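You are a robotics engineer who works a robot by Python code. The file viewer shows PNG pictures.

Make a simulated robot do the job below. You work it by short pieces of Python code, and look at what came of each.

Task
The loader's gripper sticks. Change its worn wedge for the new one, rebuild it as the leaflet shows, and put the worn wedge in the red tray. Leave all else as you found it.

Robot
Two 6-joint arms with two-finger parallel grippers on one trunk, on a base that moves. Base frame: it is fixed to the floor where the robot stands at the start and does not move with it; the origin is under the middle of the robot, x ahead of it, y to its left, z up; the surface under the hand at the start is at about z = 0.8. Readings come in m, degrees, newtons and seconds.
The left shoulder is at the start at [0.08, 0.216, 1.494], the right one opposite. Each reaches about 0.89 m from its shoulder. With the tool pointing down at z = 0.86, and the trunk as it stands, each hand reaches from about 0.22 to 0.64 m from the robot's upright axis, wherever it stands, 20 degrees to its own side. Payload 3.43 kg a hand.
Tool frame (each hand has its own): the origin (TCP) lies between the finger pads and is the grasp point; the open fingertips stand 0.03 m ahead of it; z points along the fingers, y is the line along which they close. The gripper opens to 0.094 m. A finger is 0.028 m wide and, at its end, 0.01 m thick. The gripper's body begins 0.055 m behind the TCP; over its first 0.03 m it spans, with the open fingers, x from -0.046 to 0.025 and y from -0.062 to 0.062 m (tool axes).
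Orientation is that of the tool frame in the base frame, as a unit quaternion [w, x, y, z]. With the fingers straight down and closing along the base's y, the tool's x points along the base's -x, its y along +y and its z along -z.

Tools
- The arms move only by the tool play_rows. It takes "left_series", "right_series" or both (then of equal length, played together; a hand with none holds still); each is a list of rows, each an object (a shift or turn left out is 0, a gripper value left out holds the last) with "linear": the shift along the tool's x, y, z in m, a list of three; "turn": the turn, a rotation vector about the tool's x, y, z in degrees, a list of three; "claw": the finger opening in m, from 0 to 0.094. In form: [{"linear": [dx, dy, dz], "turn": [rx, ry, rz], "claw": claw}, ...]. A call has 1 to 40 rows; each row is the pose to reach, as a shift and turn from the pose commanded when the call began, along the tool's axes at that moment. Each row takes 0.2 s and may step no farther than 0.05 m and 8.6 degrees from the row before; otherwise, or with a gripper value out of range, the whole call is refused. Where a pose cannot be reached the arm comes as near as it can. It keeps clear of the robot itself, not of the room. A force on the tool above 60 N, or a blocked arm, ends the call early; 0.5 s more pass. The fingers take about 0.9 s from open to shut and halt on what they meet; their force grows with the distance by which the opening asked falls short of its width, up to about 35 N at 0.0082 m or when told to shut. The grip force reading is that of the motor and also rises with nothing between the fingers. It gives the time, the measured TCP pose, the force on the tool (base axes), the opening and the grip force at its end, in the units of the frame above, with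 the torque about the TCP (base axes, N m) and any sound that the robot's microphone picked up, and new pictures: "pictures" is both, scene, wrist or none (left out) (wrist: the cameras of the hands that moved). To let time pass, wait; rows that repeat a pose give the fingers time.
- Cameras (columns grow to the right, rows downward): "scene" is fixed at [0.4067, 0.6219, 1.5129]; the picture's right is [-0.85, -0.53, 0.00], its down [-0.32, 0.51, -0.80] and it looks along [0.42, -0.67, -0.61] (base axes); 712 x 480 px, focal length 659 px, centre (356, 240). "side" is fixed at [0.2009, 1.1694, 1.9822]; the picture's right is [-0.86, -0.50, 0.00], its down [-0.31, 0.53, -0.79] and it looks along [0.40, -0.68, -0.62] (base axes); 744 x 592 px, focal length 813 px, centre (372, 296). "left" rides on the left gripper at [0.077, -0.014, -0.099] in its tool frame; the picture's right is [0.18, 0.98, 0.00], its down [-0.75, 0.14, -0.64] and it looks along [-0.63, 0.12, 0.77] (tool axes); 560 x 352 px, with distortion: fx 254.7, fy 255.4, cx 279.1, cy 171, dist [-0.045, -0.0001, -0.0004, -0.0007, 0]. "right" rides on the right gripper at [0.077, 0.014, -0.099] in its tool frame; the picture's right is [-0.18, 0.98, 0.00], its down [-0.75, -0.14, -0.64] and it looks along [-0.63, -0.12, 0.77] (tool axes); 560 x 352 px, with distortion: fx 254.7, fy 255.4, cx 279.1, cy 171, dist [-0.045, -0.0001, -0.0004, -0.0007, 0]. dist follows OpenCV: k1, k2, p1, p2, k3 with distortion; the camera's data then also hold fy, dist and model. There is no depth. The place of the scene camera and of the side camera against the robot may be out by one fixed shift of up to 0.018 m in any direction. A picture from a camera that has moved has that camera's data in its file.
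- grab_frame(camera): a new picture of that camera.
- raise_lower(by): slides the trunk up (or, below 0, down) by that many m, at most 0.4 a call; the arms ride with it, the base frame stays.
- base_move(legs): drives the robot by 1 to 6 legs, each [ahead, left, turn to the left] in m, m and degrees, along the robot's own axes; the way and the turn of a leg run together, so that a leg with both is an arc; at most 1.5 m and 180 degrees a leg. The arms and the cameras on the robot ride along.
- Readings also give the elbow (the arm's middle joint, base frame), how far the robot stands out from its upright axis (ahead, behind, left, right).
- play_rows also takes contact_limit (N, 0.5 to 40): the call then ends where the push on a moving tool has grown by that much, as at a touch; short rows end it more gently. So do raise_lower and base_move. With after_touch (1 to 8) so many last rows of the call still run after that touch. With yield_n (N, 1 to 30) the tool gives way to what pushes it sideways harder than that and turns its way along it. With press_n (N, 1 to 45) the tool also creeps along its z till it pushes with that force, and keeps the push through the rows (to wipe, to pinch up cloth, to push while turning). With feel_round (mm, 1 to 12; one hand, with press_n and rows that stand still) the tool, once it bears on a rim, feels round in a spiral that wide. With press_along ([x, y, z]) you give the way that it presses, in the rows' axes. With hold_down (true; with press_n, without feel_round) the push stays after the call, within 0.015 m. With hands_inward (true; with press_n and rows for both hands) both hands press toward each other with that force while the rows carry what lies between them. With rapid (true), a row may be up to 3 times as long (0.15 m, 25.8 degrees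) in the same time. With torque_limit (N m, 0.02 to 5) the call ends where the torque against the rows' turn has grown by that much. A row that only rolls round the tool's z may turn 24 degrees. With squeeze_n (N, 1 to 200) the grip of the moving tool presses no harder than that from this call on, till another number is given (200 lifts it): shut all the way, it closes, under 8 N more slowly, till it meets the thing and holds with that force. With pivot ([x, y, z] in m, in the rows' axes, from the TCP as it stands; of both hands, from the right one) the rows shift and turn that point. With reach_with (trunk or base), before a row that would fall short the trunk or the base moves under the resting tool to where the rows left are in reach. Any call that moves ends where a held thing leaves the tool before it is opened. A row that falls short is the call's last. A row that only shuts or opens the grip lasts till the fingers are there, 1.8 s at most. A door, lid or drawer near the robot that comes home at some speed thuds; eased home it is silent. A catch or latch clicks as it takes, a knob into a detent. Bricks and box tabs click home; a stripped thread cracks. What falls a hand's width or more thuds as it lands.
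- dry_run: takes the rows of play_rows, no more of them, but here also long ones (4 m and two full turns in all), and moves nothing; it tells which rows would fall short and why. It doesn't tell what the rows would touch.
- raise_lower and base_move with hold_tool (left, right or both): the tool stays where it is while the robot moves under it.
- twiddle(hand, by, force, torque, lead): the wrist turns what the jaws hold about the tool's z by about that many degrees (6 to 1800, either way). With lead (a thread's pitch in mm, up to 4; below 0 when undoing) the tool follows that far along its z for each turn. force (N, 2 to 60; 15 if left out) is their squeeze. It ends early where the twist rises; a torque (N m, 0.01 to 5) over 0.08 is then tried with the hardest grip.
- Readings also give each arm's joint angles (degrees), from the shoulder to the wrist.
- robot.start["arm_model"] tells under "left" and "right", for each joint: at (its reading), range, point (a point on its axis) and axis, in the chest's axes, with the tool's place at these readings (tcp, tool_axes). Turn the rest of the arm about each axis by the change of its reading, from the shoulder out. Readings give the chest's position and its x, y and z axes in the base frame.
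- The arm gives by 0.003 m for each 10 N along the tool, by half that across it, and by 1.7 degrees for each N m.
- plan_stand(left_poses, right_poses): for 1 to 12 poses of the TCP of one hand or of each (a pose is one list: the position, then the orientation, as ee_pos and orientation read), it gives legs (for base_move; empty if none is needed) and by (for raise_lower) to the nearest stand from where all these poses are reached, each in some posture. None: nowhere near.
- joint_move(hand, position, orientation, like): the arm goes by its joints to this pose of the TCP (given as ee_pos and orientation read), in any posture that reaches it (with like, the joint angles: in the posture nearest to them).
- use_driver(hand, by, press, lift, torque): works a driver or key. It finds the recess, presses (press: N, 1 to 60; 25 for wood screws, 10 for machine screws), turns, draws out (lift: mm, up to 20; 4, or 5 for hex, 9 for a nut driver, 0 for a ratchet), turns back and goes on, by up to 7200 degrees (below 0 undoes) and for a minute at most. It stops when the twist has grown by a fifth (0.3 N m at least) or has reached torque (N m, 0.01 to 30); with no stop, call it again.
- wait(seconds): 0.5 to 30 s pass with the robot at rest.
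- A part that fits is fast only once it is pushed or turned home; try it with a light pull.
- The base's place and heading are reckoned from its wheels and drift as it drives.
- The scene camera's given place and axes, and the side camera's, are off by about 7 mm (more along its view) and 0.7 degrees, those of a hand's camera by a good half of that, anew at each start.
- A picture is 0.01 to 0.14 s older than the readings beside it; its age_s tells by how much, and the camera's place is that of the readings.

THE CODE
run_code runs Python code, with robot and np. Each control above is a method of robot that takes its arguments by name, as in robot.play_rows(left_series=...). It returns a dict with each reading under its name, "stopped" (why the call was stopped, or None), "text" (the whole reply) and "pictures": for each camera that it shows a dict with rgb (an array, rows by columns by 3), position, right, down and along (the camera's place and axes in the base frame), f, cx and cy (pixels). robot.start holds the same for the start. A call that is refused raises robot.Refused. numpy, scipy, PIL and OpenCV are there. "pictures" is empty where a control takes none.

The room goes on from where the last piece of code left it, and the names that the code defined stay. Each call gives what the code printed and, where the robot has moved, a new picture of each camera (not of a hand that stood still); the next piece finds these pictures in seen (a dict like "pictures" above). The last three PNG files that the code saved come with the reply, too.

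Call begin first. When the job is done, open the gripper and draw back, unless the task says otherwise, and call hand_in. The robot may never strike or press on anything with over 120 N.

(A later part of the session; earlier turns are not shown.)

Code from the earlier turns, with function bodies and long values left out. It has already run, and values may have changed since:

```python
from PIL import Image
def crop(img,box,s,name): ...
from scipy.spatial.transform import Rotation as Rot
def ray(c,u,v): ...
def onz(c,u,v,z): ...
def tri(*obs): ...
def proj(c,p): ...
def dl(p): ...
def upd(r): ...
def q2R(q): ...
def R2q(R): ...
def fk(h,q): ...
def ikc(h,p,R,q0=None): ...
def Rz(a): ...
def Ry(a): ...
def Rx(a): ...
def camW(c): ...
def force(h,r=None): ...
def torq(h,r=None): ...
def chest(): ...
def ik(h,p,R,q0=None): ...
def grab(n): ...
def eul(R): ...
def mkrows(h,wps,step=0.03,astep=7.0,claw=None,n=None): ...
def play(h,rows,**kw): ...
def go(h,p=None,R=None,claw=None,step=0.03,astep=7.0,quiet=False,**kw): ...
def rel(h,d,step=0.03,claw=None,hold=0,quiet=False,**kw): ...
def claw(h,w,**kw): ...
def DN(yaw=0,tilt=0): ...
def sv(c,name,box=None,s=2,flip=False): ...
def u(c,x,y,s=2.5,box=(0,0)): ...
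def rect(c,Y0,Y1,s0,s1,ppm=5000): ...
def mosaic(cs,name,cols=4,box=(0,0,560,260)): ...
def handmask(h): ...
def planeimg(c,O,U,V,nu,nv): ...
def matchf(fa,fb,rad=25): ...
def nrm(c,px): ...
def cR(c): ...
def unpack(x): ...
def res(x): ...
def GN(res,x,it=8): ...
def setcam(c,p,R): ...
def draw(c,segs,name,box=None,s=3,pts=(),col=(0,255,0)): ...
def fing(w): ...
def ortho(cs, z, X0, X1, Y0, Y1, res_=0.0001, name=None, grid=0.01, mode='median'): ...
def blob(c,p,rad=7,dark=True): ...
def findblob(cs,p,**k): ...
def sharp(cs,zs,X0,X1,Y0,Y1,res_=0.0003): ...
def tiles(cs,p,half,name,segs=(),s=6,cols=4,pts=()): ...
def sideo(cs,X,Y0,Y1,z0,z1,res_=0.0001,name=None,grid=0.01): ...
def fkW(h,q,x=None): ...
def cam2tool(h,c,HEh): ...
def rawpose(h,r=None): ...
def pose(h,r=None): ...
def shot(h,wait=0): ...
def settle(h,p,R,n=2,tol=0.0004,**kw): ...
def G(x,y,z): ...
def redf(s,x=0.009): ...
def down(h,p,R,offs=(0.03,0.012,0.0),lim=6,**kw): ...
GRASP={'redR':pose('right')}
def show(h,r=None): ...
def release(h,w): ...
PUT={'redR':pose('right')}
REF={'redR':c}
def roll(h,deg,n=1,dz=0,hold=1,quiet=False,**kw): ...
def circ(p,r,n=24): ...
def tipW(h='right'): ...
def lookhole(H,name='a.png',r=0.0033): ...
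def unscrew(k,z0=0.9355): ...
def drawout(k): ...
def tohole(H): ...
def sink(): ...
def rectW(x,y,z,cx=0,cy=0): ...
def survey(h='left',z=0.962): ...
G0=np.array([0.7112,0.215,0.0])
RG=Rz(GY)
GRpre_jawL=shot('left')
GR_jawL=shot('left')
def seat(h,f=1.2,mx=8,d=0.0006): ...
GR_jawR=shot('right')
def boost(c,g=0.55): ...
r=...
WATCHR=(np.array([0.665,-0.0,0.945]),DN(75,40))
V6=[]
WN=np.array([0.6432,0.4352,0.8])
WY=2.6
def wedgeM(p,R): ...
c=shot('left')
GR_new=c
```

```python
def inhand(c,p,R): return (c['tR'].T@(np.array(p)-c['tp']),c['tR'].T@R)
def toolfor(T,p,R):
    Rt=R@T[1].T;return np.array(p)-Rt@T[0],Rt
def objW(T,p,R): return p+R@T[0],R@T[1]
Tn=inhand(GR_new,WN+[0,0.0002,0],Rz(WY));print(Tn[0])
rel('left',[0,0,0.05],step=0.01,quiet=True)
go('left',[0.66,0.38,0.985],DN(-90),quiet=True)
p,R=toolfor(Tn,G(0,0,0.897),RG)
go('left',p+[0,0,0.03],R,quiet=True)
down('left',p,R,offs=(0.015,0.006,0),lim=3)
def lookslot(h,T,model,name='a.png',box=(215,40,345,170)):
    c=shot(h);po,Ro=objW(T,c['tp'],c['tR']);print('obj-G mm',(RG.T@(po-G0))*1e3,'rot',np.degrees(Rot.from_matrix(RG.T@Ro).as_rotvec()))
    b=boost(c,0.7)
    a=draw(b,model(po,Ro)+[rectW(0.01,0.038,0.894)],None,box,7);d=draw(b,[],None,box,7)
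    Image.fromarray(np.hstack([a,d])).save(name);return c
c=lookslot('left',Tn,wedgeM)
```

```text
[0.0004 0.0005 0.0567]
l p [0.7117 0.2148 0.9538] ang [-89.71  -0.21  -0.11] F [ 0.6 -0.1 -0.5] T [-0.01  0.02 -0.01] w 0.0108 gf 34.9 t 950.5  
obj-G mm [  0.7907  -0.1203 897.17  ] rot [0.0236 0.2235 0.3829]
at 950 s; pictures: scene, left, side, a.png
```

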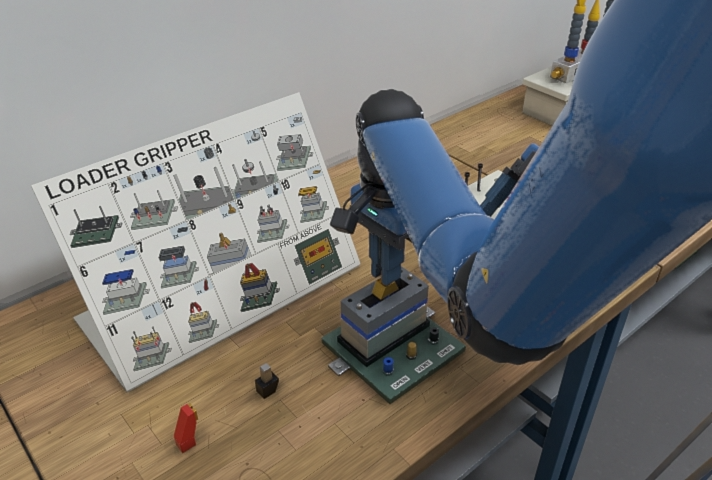

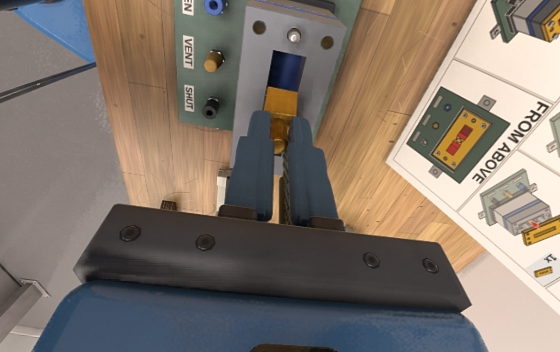

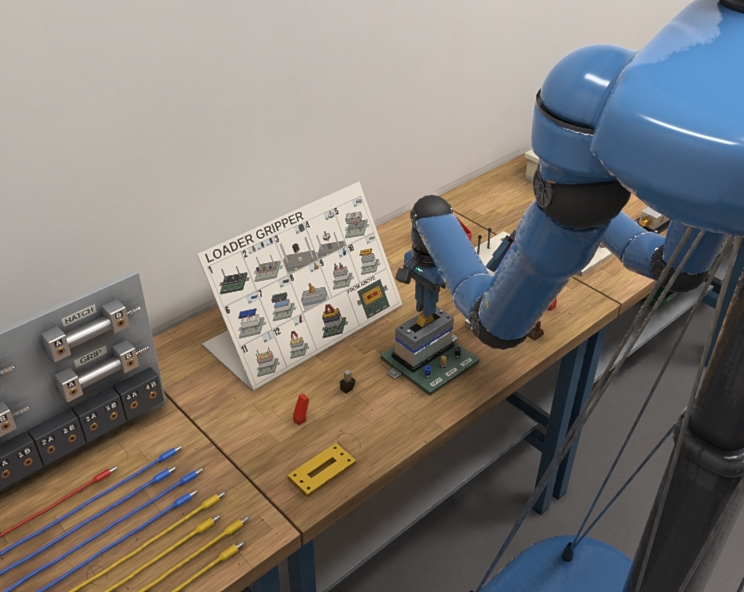

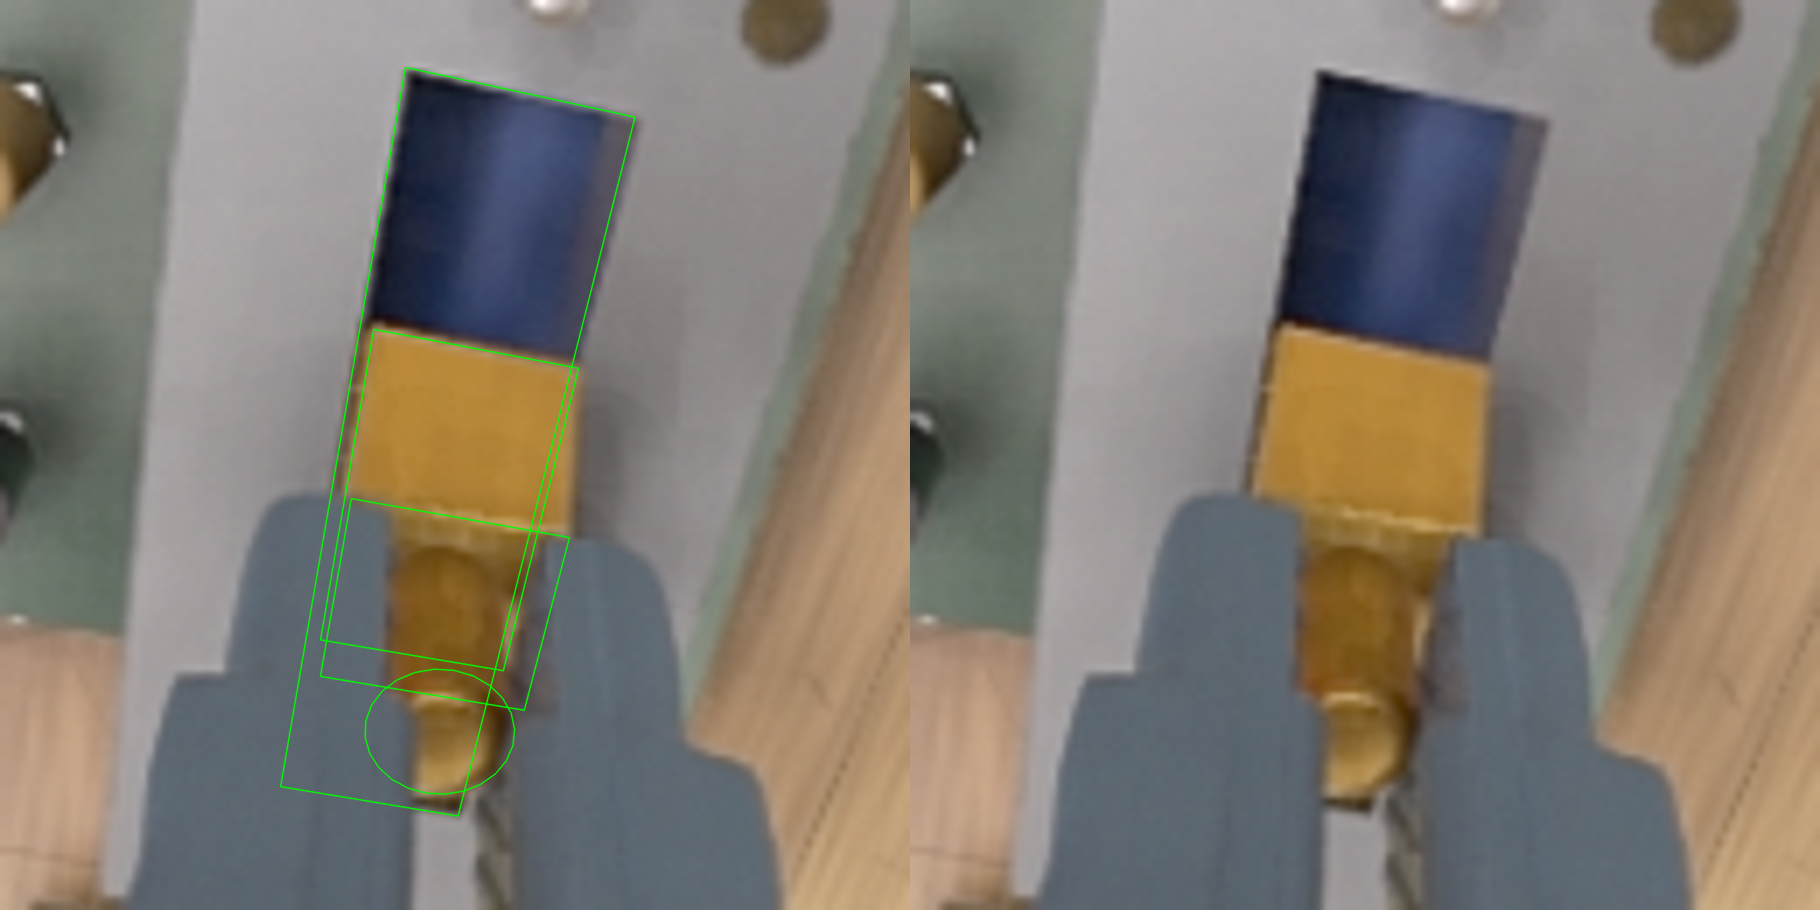

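```python
def nudge(h,d,yaw=0,n=1,hold=1,**kw):
    p0,R0=pose(h);rv=R0.T@np.array([0,0,yaw])
    rows=[{'linear':[float(x) for x in R0.T@np.array(d)*i/n],'turn':[float(x) for x in rv*i/n]} for i in range(1,n+1)]
    r=play(h,rows+[dict(rows[-1]) for _ in range(hold)],**kw);show(h);return r
nudge('left',[-0.0006,0,-0.0015],-0.35)
c=lookslot('left',Tn,wedgeM)
r=rel('left',[0,0,-0.008],step=0.001,contact_limit=2.5)
c=lookslot('left',Tn,wedgeM,'b.png')
```

```text
l p [0.7099 0.2143 0.953 ] ang [-90.36  -0.18  -0.1 ] F [ 0.3 -0.1 -1. ] T [ 0.04  0.   -0.02] w 0.0108 gf 35.2 t 950.9  
obj-G mm [ -0.9564  -0.3512 896.588 ] rot [ 0.0403  0.1989 -0.2042]
l p [0.7106 0.2159 0.9506] ang [-90.24  -0.24  -0.11] F [ 0.8 -0.3 -0.5] T [ 0.03 -0.02  0.  ] w 0.0108 gf 34.9 t 952.4 TOUCH in row 5 ( 
obj-G mm [ -0.2146   0.8951 894.0279] rot [ 0.035   0.2296 -0.1608]
at 952 s; pictures: scene, left, side, a.png, b.png
```

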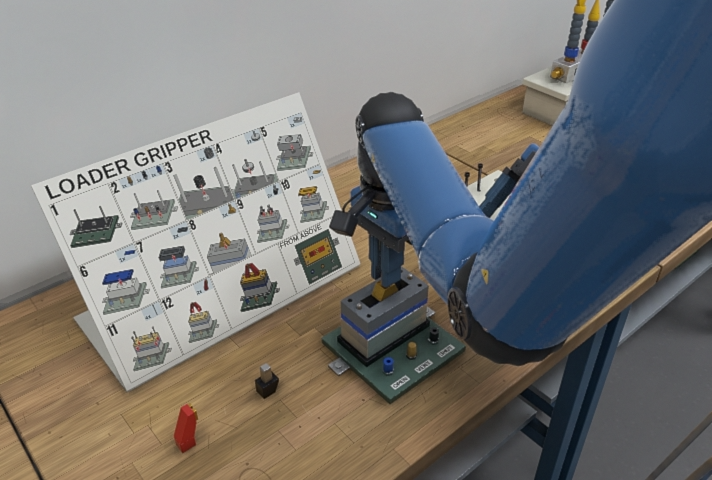

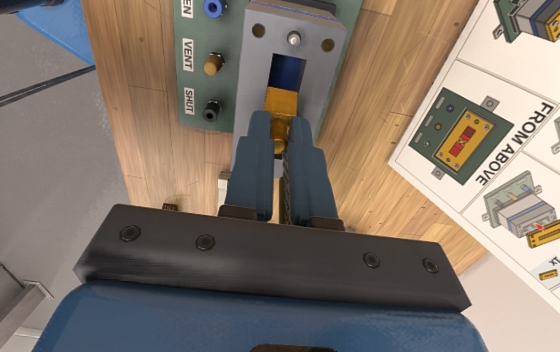

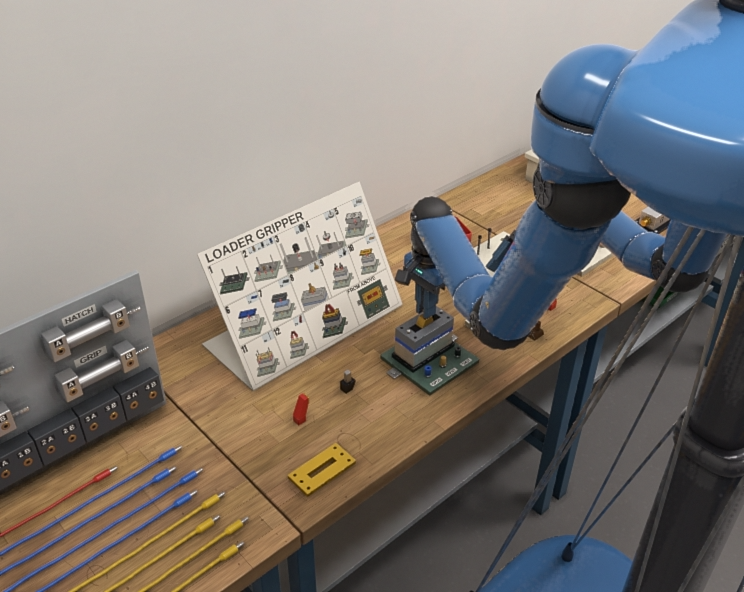

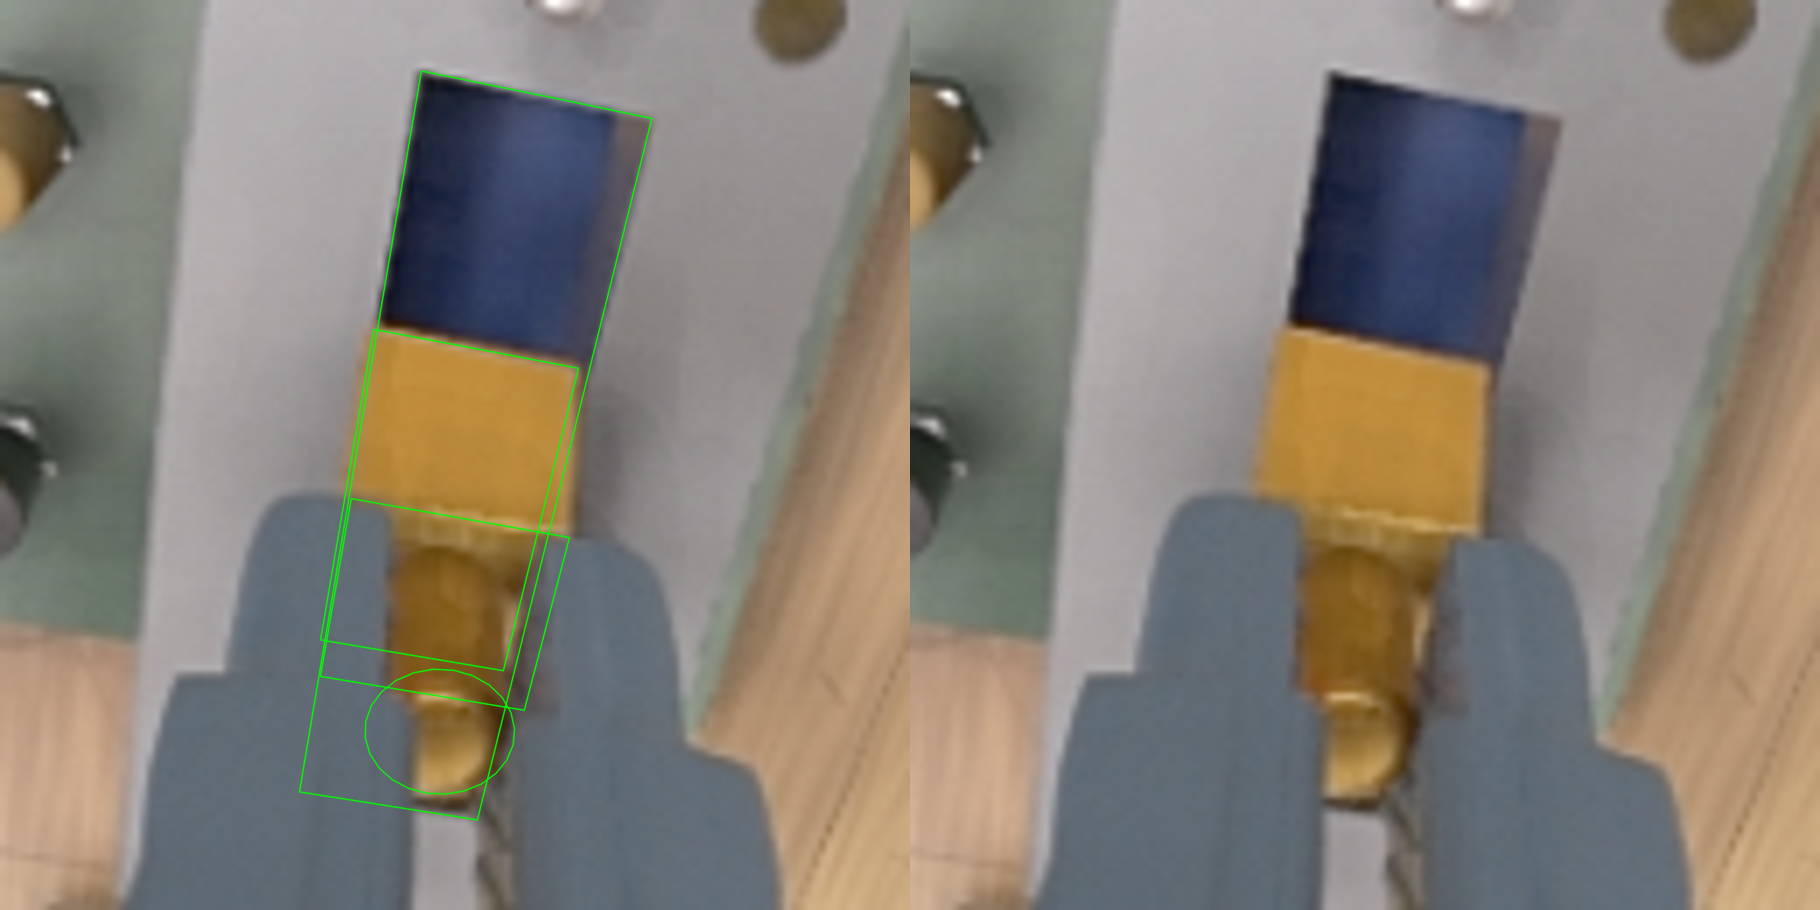

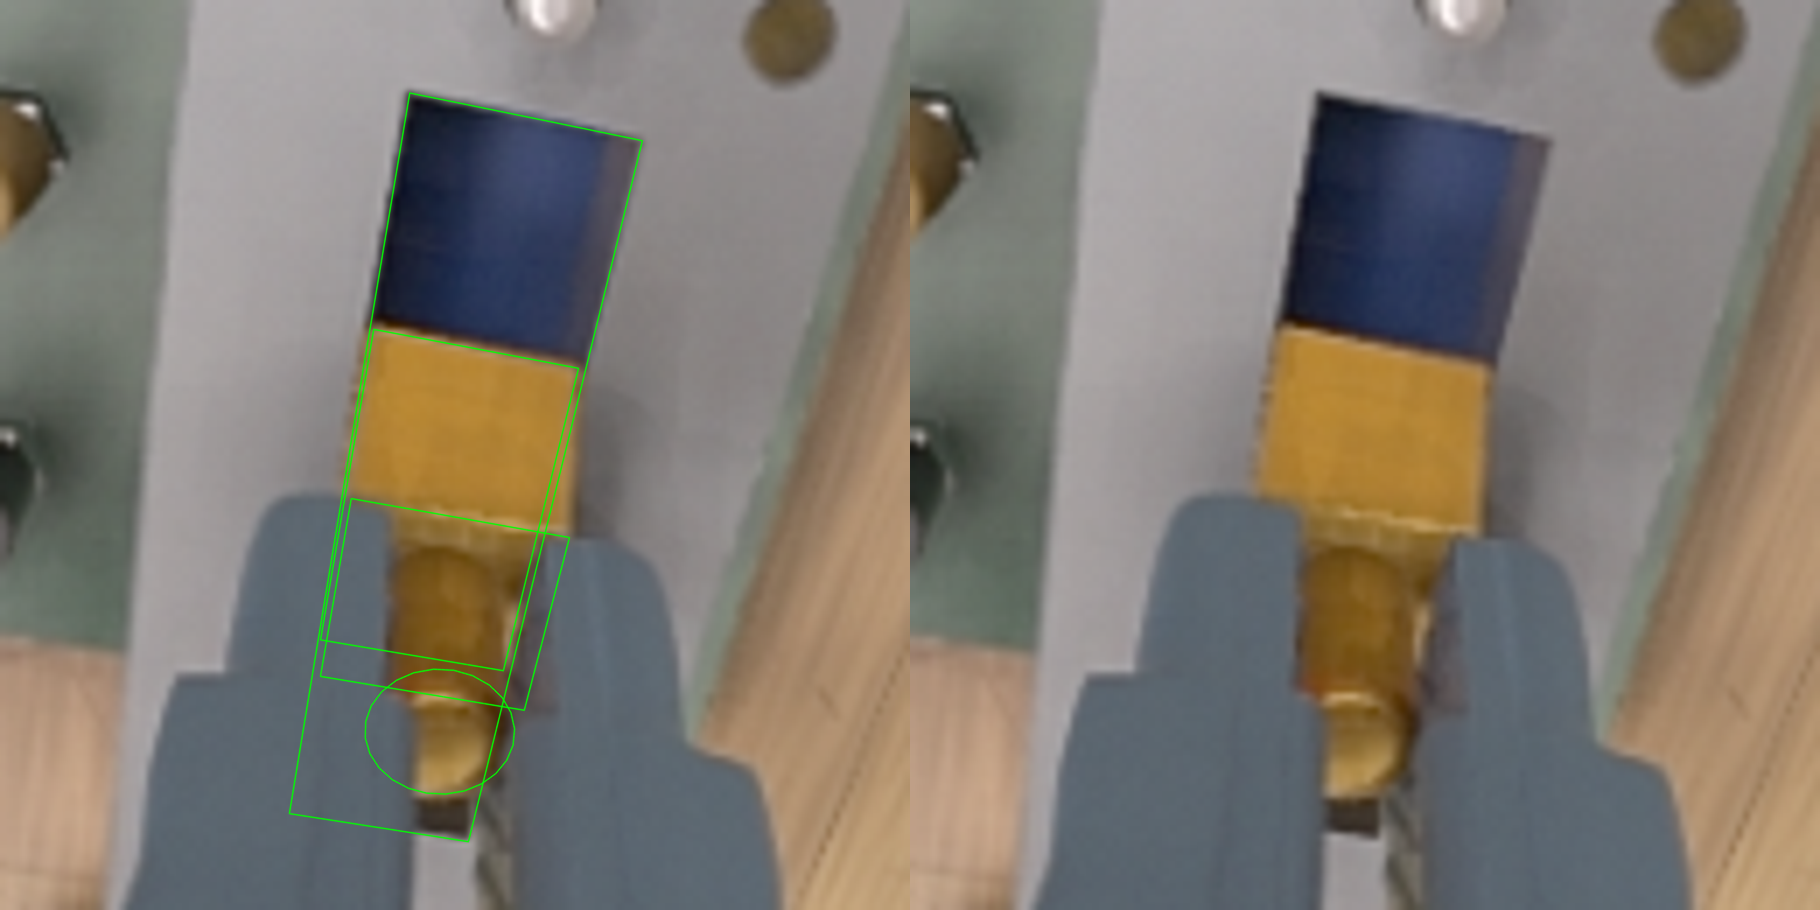

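```python
nudge('left',[0.0004,-0.0003,-0.0006],0,hold=2)
r=rel('left',[0,0,-0.006],step=0.001,contact_limit=2.5)
c=lookslot('left',Tn,wedgeM,'b.png')
```

```text
l p [0.712  0.2141 0.9504] ang [-90.24  -0.18  -0.14] F [ 0.3 -0.1 -0.6] T [-0.02 -0.02 -0.01] w 0.0108 gf 35.1 t 953.1  
l p [0.7109 0.215  0.9439] ang [-90.23  -0.12  -0.13] F [-0.6 -0.1 -1. ] T [ 0.02 -0.02  0.01] w 0.0108 gf 34.1 t 954.9  
obj-G mm [  0.184    0.3838 887.2555] rot [ 0.0291  0.1283 -0.1279]
at 955 s; pictures: scene, left, side, b.png
```

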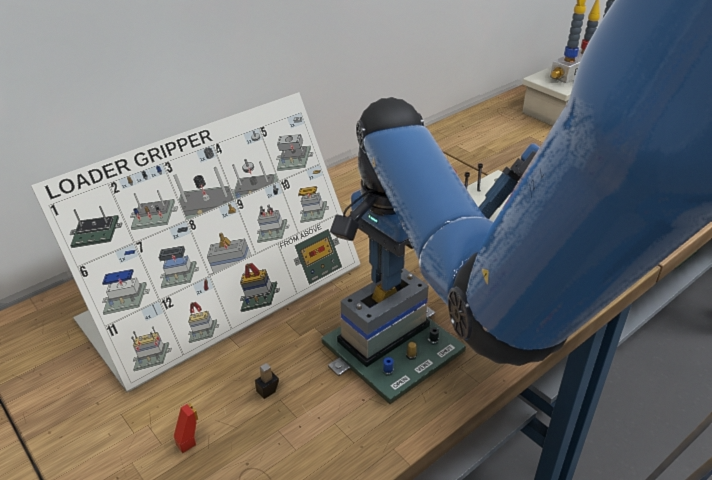

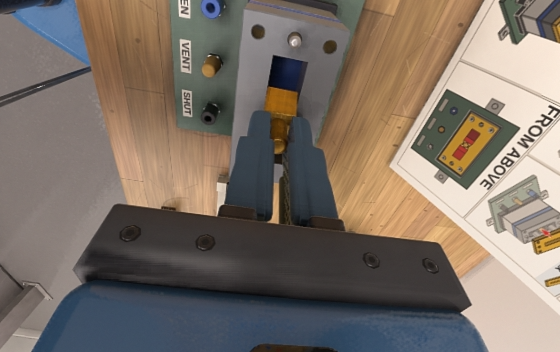

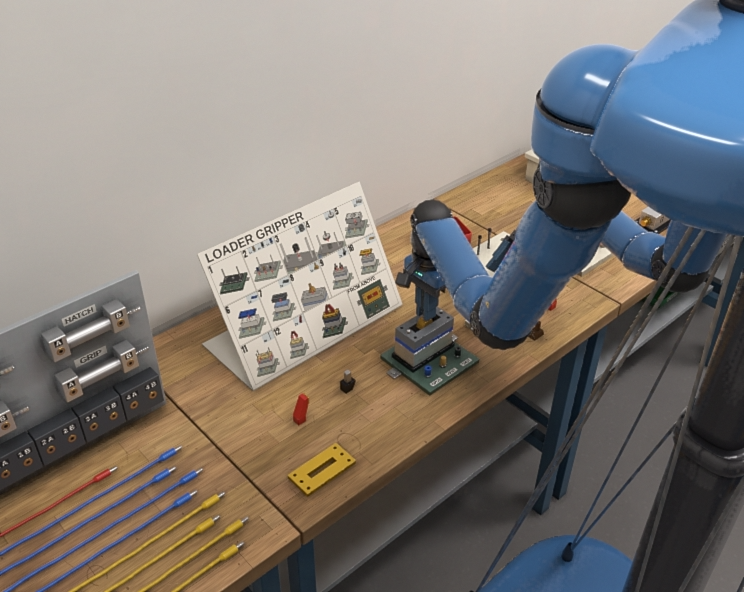

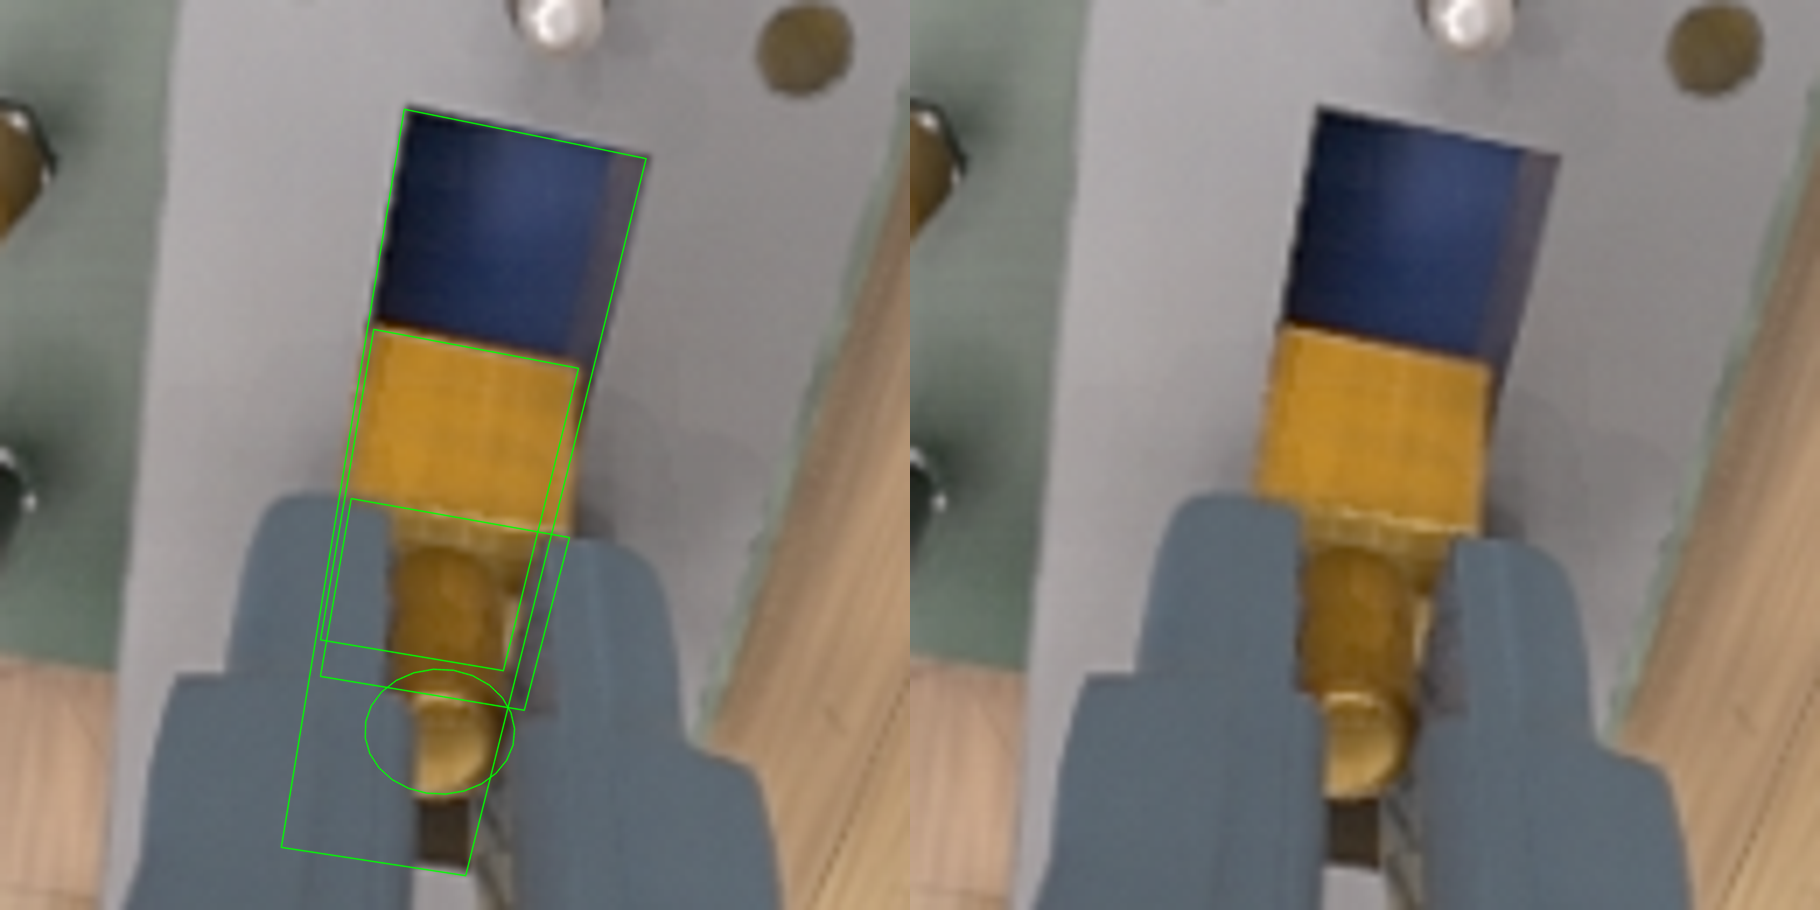

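```python
r=rel('left',[0,-0.0002,-0.022],step=0.001,contact_limit=3)
c=lookslot('left',Tn,wedgeM,'b.png')
```

```text
l p [0.7111 0.2145 0.927 ] ang [-90.29  -0.24  -0.11] F [-0.7  0.2  0.1] T [-0.   -0.02  0.04] w 0.0108 gf 35.1 t 959.6 TOUCH in row 21  
obj-G mm [  0.2233  -0.0849 870.2773] rot [ 0.045   0.2073 -0.1748]
at 960 s; pictures: scene, left, side, b.png
```

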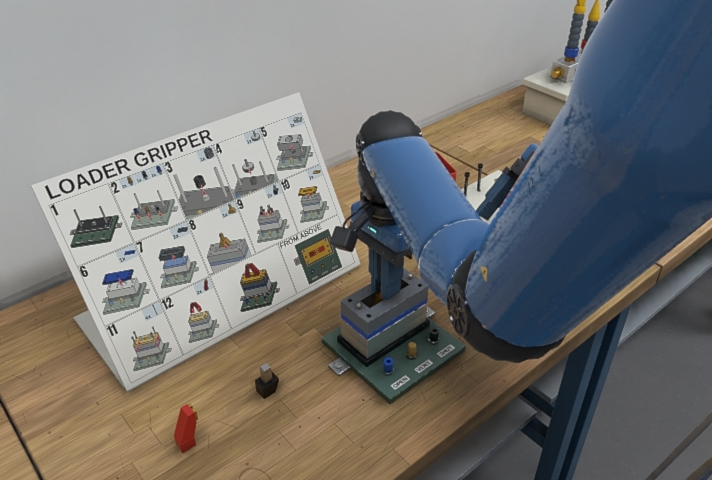

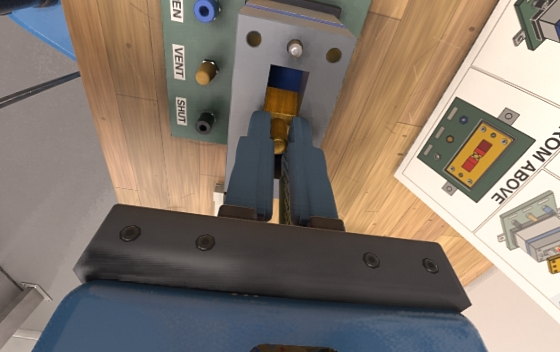

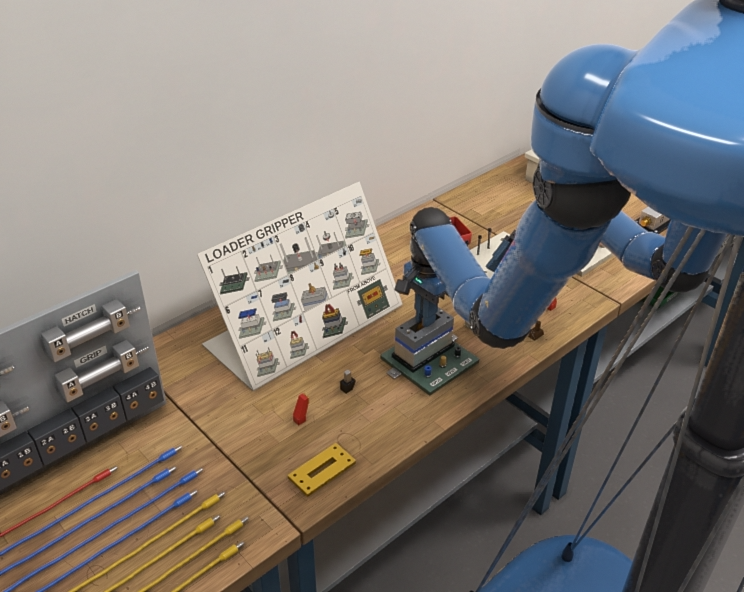

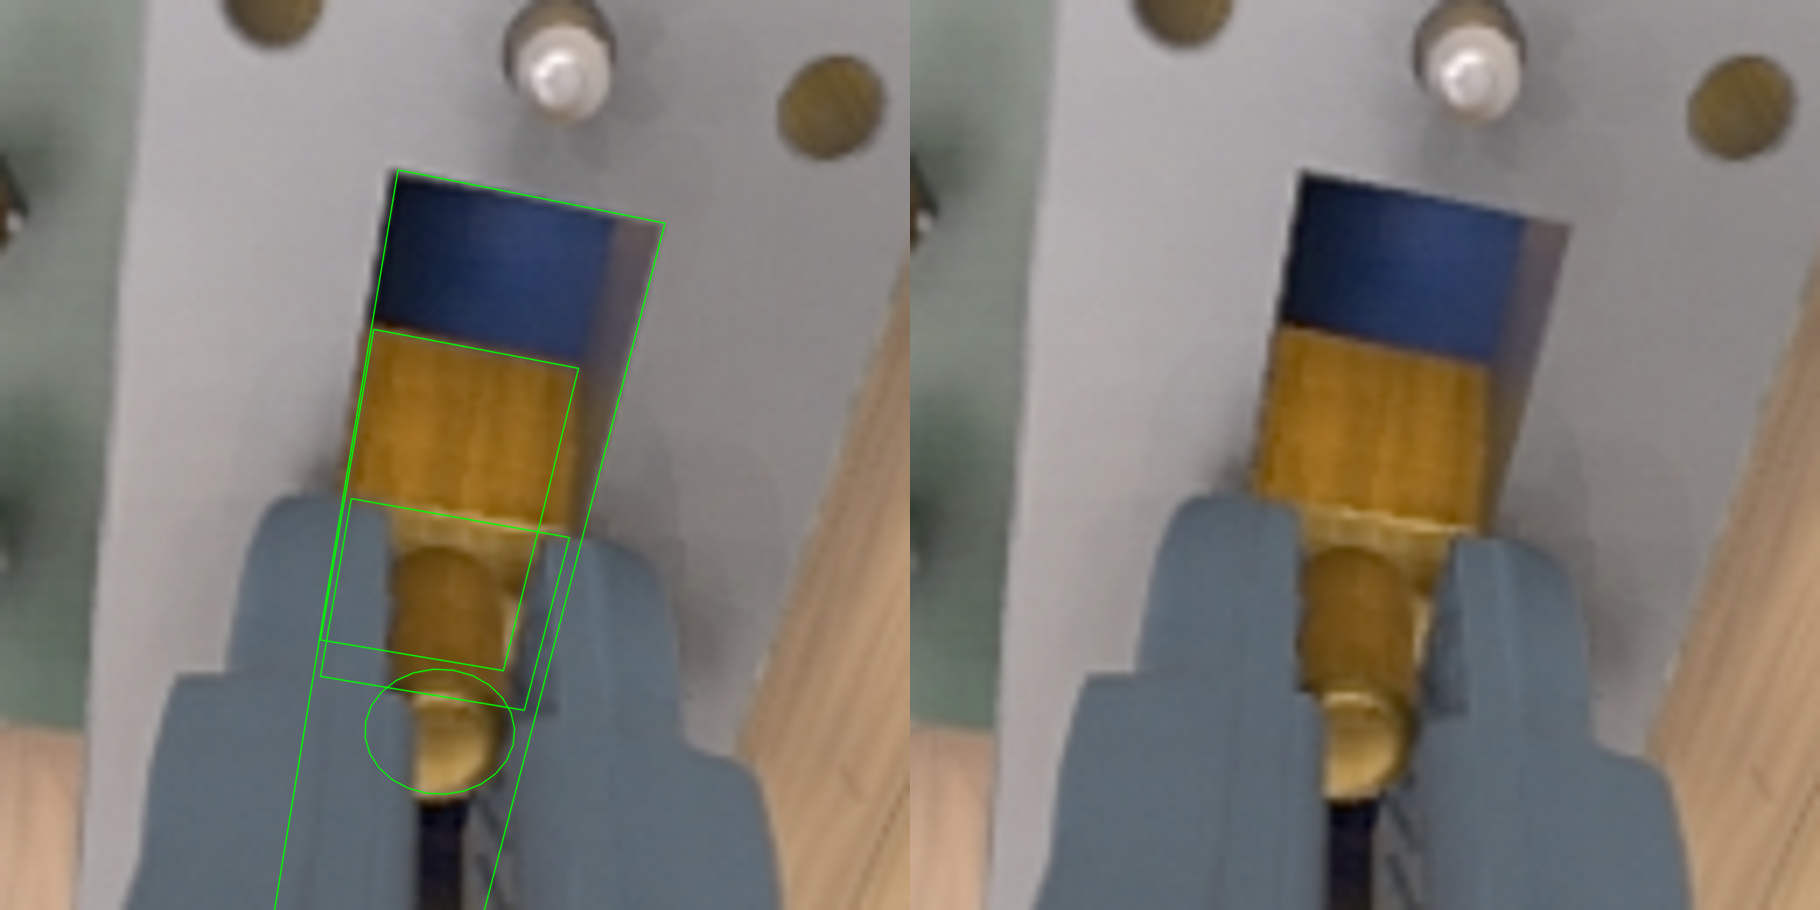

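```python
seat('left',f=2.5)
release('left',0.026)
rel('left',[0,0,0.04],step=0.01,quiet=True)
c=shot('left');draw(boost(c,0.8),wedgeM(G(0,0,0.8702),RG),'a.png',(215,30,345,160),7)
def jawM(s):
    def m(p,R):
        f=lambda x,y,z:p+R@np.array([x,s*y,z])   # origin under the post's middle, on the jaw's sole
        rc=lambda hx,y0,y1,z:[f(hx,y0,z),f(hx,y1,z),f(-hx,y1,z),f(-hx,y0,z),f(hx,y0,z)]
        return [rc(0.005,-0.006,0.006,0.046),rc(0.0095,-0.0135,0.0135,0.0228),[f(0.0095,0.0135,0),f(-0.0095,0.0135,0)]]
    return m
JZ=0.8703
TjL=inhand(GR_jawL,G(0,0.0227,JZ),RG);TjR=inhand(GR_jawR,G(0,-0.0227,JZ),RG);print(TjL[0],TjR[0])
pj,Rj=objW(TjL,*PUT['jawL']);print(pj)
go('left',[0.73,0.36,0.97],DN(-90),quiet=True)
go('left',PUT['jawL'][0]+[0,0,0.04],PUT['jawL'][1],quiet=True)
down('left',PUT['jawL'][0]+[0,0,0.0003],PUT['jawL'][1],offs=(0.022,0.009,0))
c=shot('left');a=draw(boost(c,0.6),jawM(1)(pj,Rj),None,(220,60,340,180),7)
b=draw(boost(GRpre_jawL,0.6),jawM(1)(G(0,0.0227,JZ),RG),None,(220,60,340,180),7);Image.fromarray(np.hstack([a,b])).save('b.png')
```

```text
z 0.9266 Fz 0.3  z 0.9268 Fz 3.3
l p [0.7116 0.2142 0.9263] ang [-90.23  -0.24  -0.11] F [ 0.6  0.6 -0.1] T [ 0.01 -0.02  0.  ] w 0.0262 gf 0.0 t 963.1  
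[-0.0013  0.      0.0587] [-0.002  -0.      0.0581]
[0.745  0.3999 0.7998]
l p [0.7455 0.4005 0.8584] ang [-90.15  -0.37  -0.3 ] F [-0.1 -0.6 -0.3] T [ 0.01  0.   -0.01] w 0.0262 gf 0.1 t 969.8
at 970 s; pictures: scene, left, side, a.png, b.png
```

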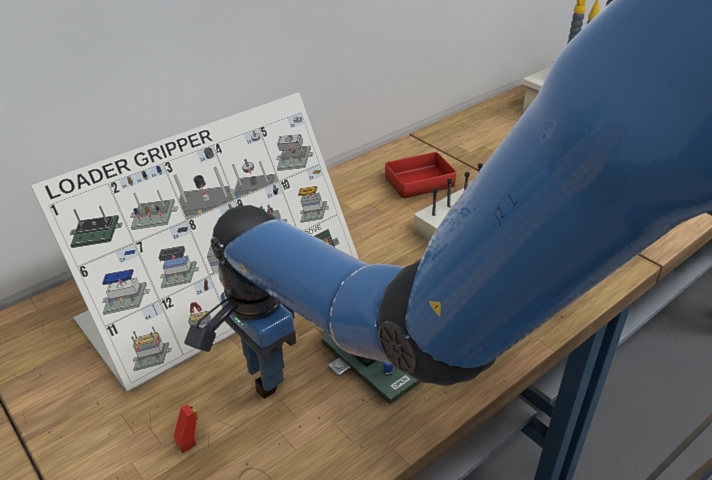

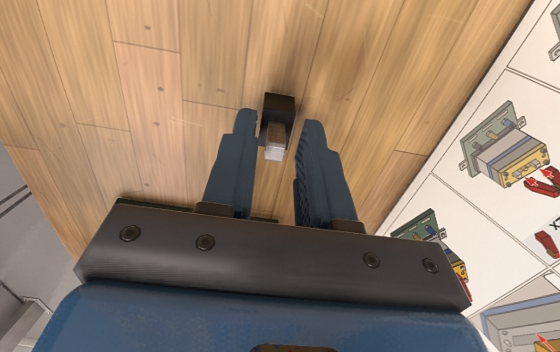

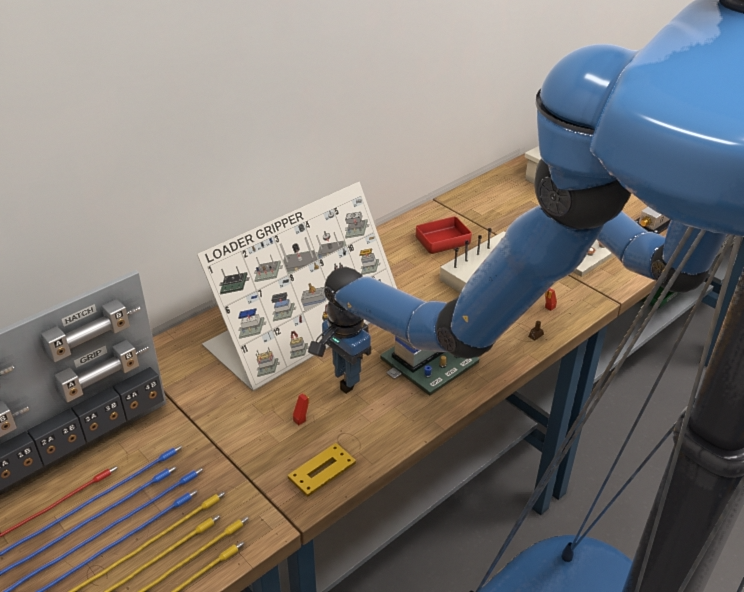

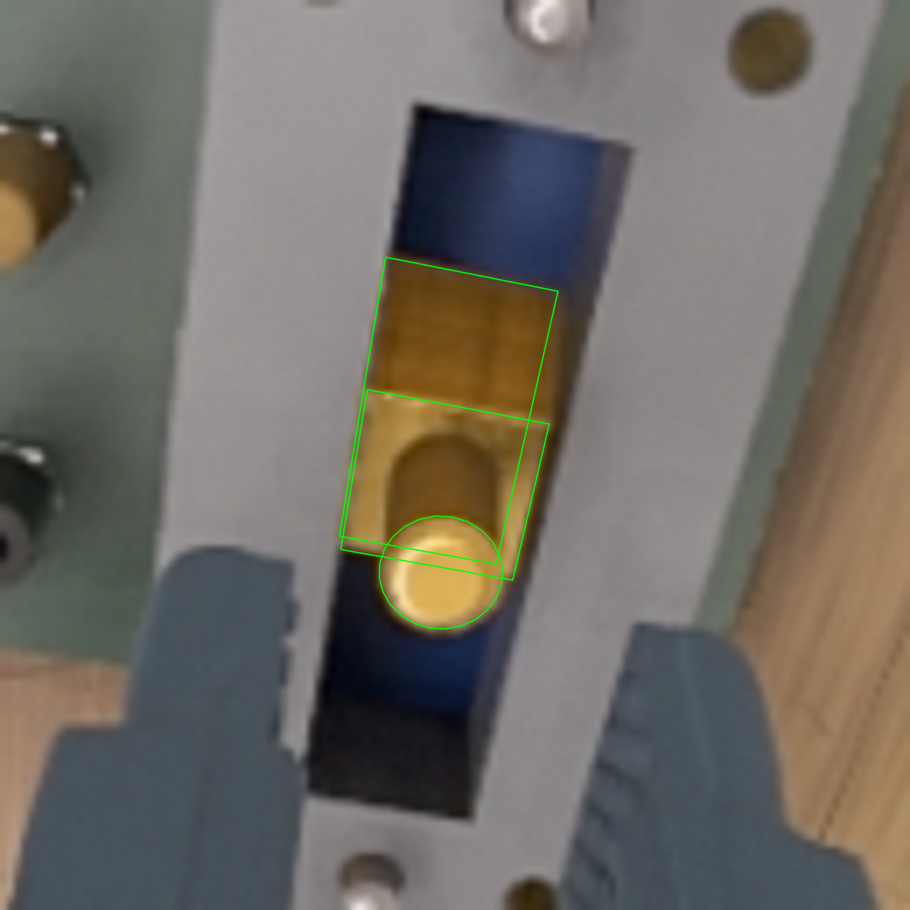

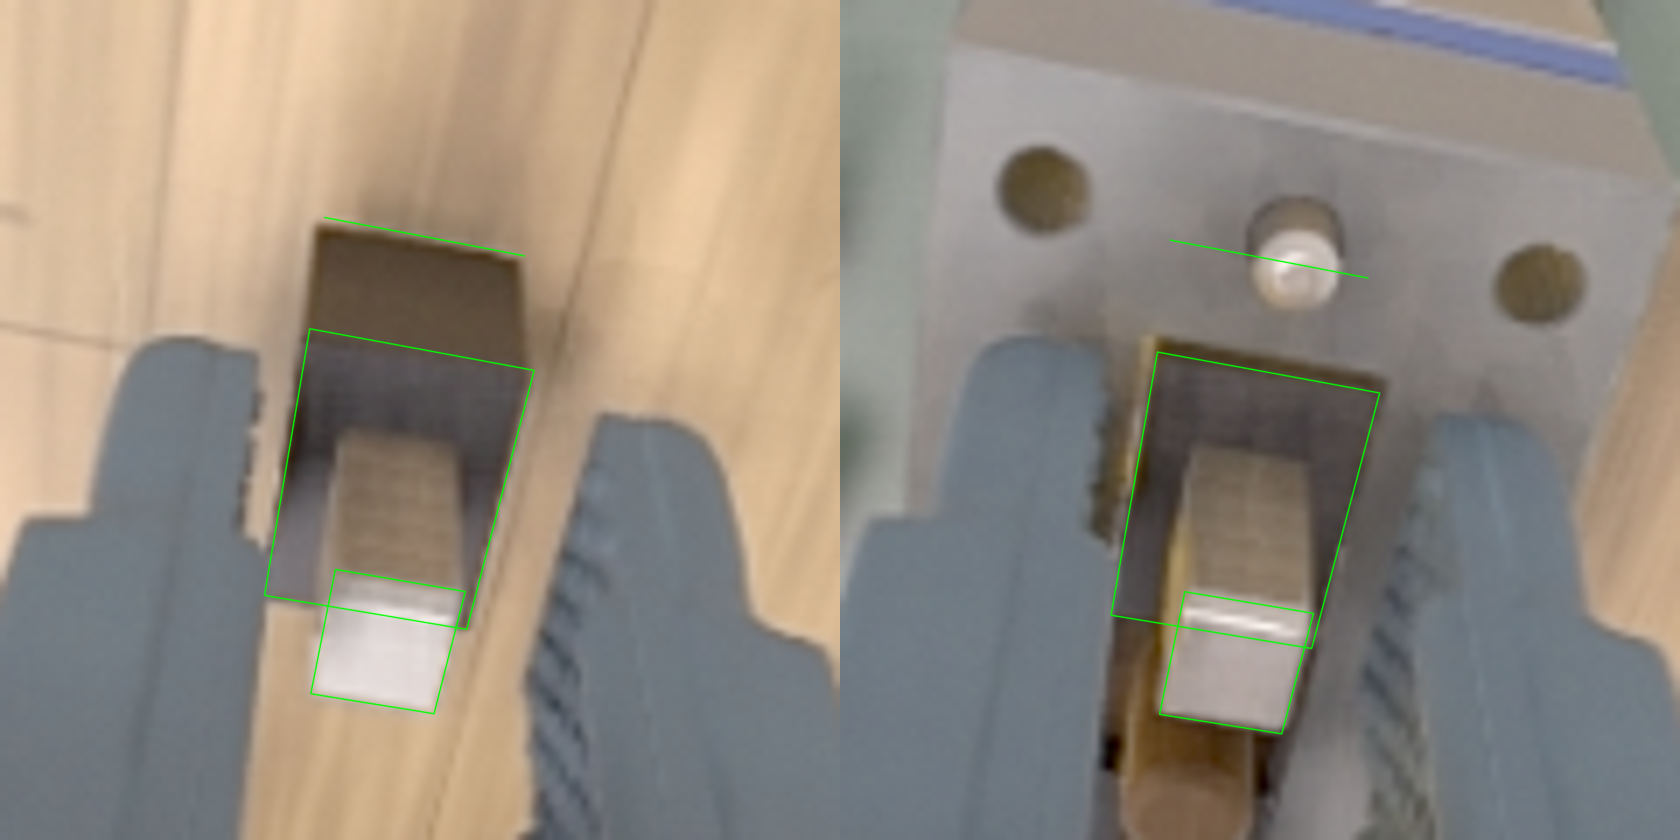

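```python
claw('left',0)
c=shot('left');T=inhand(c,pj+[0,-0.0003,0],Rj);print(T[0],np.degrees(Rot.from_matrix(T[1]@TjL[1].T).as_rotvec()))
def fixT(T,T0):
    # flat pads centre the part and square it about all but the closing axis
    rv=Rot.from_matrix(T[1]@T0[1].T).as_rotvec();R=Rot.from_rotvec([0,rv[1],0]).as_matrix()@T0[1]
    return (np.array([T[0][0],T0[0][1],T[0][2]]),R)
Tj=fixT(T,TjL)
rel('left',[0,0,0.06],step=0.015,quiet=True)
go('left',[0.735,0.36,0.99],DN(-90),quiet=True)
p,R=toolfor(Tj,G(0,0.0232,0.897),RG)
go('left',p+[0,0,0.03],R,quiet=True)
down('left',p,R,offs=(0.015,0.006,0),lim=3)
c=lookslot('left',Tj,jawM(1))
```

```text
l p [0.7454 0.4001 0.8583] ang [-90.22  -0.31  -0.3 ] F [-0.3 -0.6  0.1] T [ 0.03 -0.01  0.02] w 0.0089 gf 34.9 t 971.2  
[-0.0003 -0.0001  0.0584] [-0.2307  0.281  -0.1898]
l p [0.7114 0.239  0.9558] ang [-90.03   0.08  -0.35] F [-0.7  0.2 -0.8] T [-0.02 -0.02 -0.01] w 0.0089 gf 34.4 t 977.3  
obj-G mm [  0.1563  23.1445 897.1751] rot [ 0.0668 -0.3706 -0.0909]
at 977 s; pictures: scene, left, side, a.png
```

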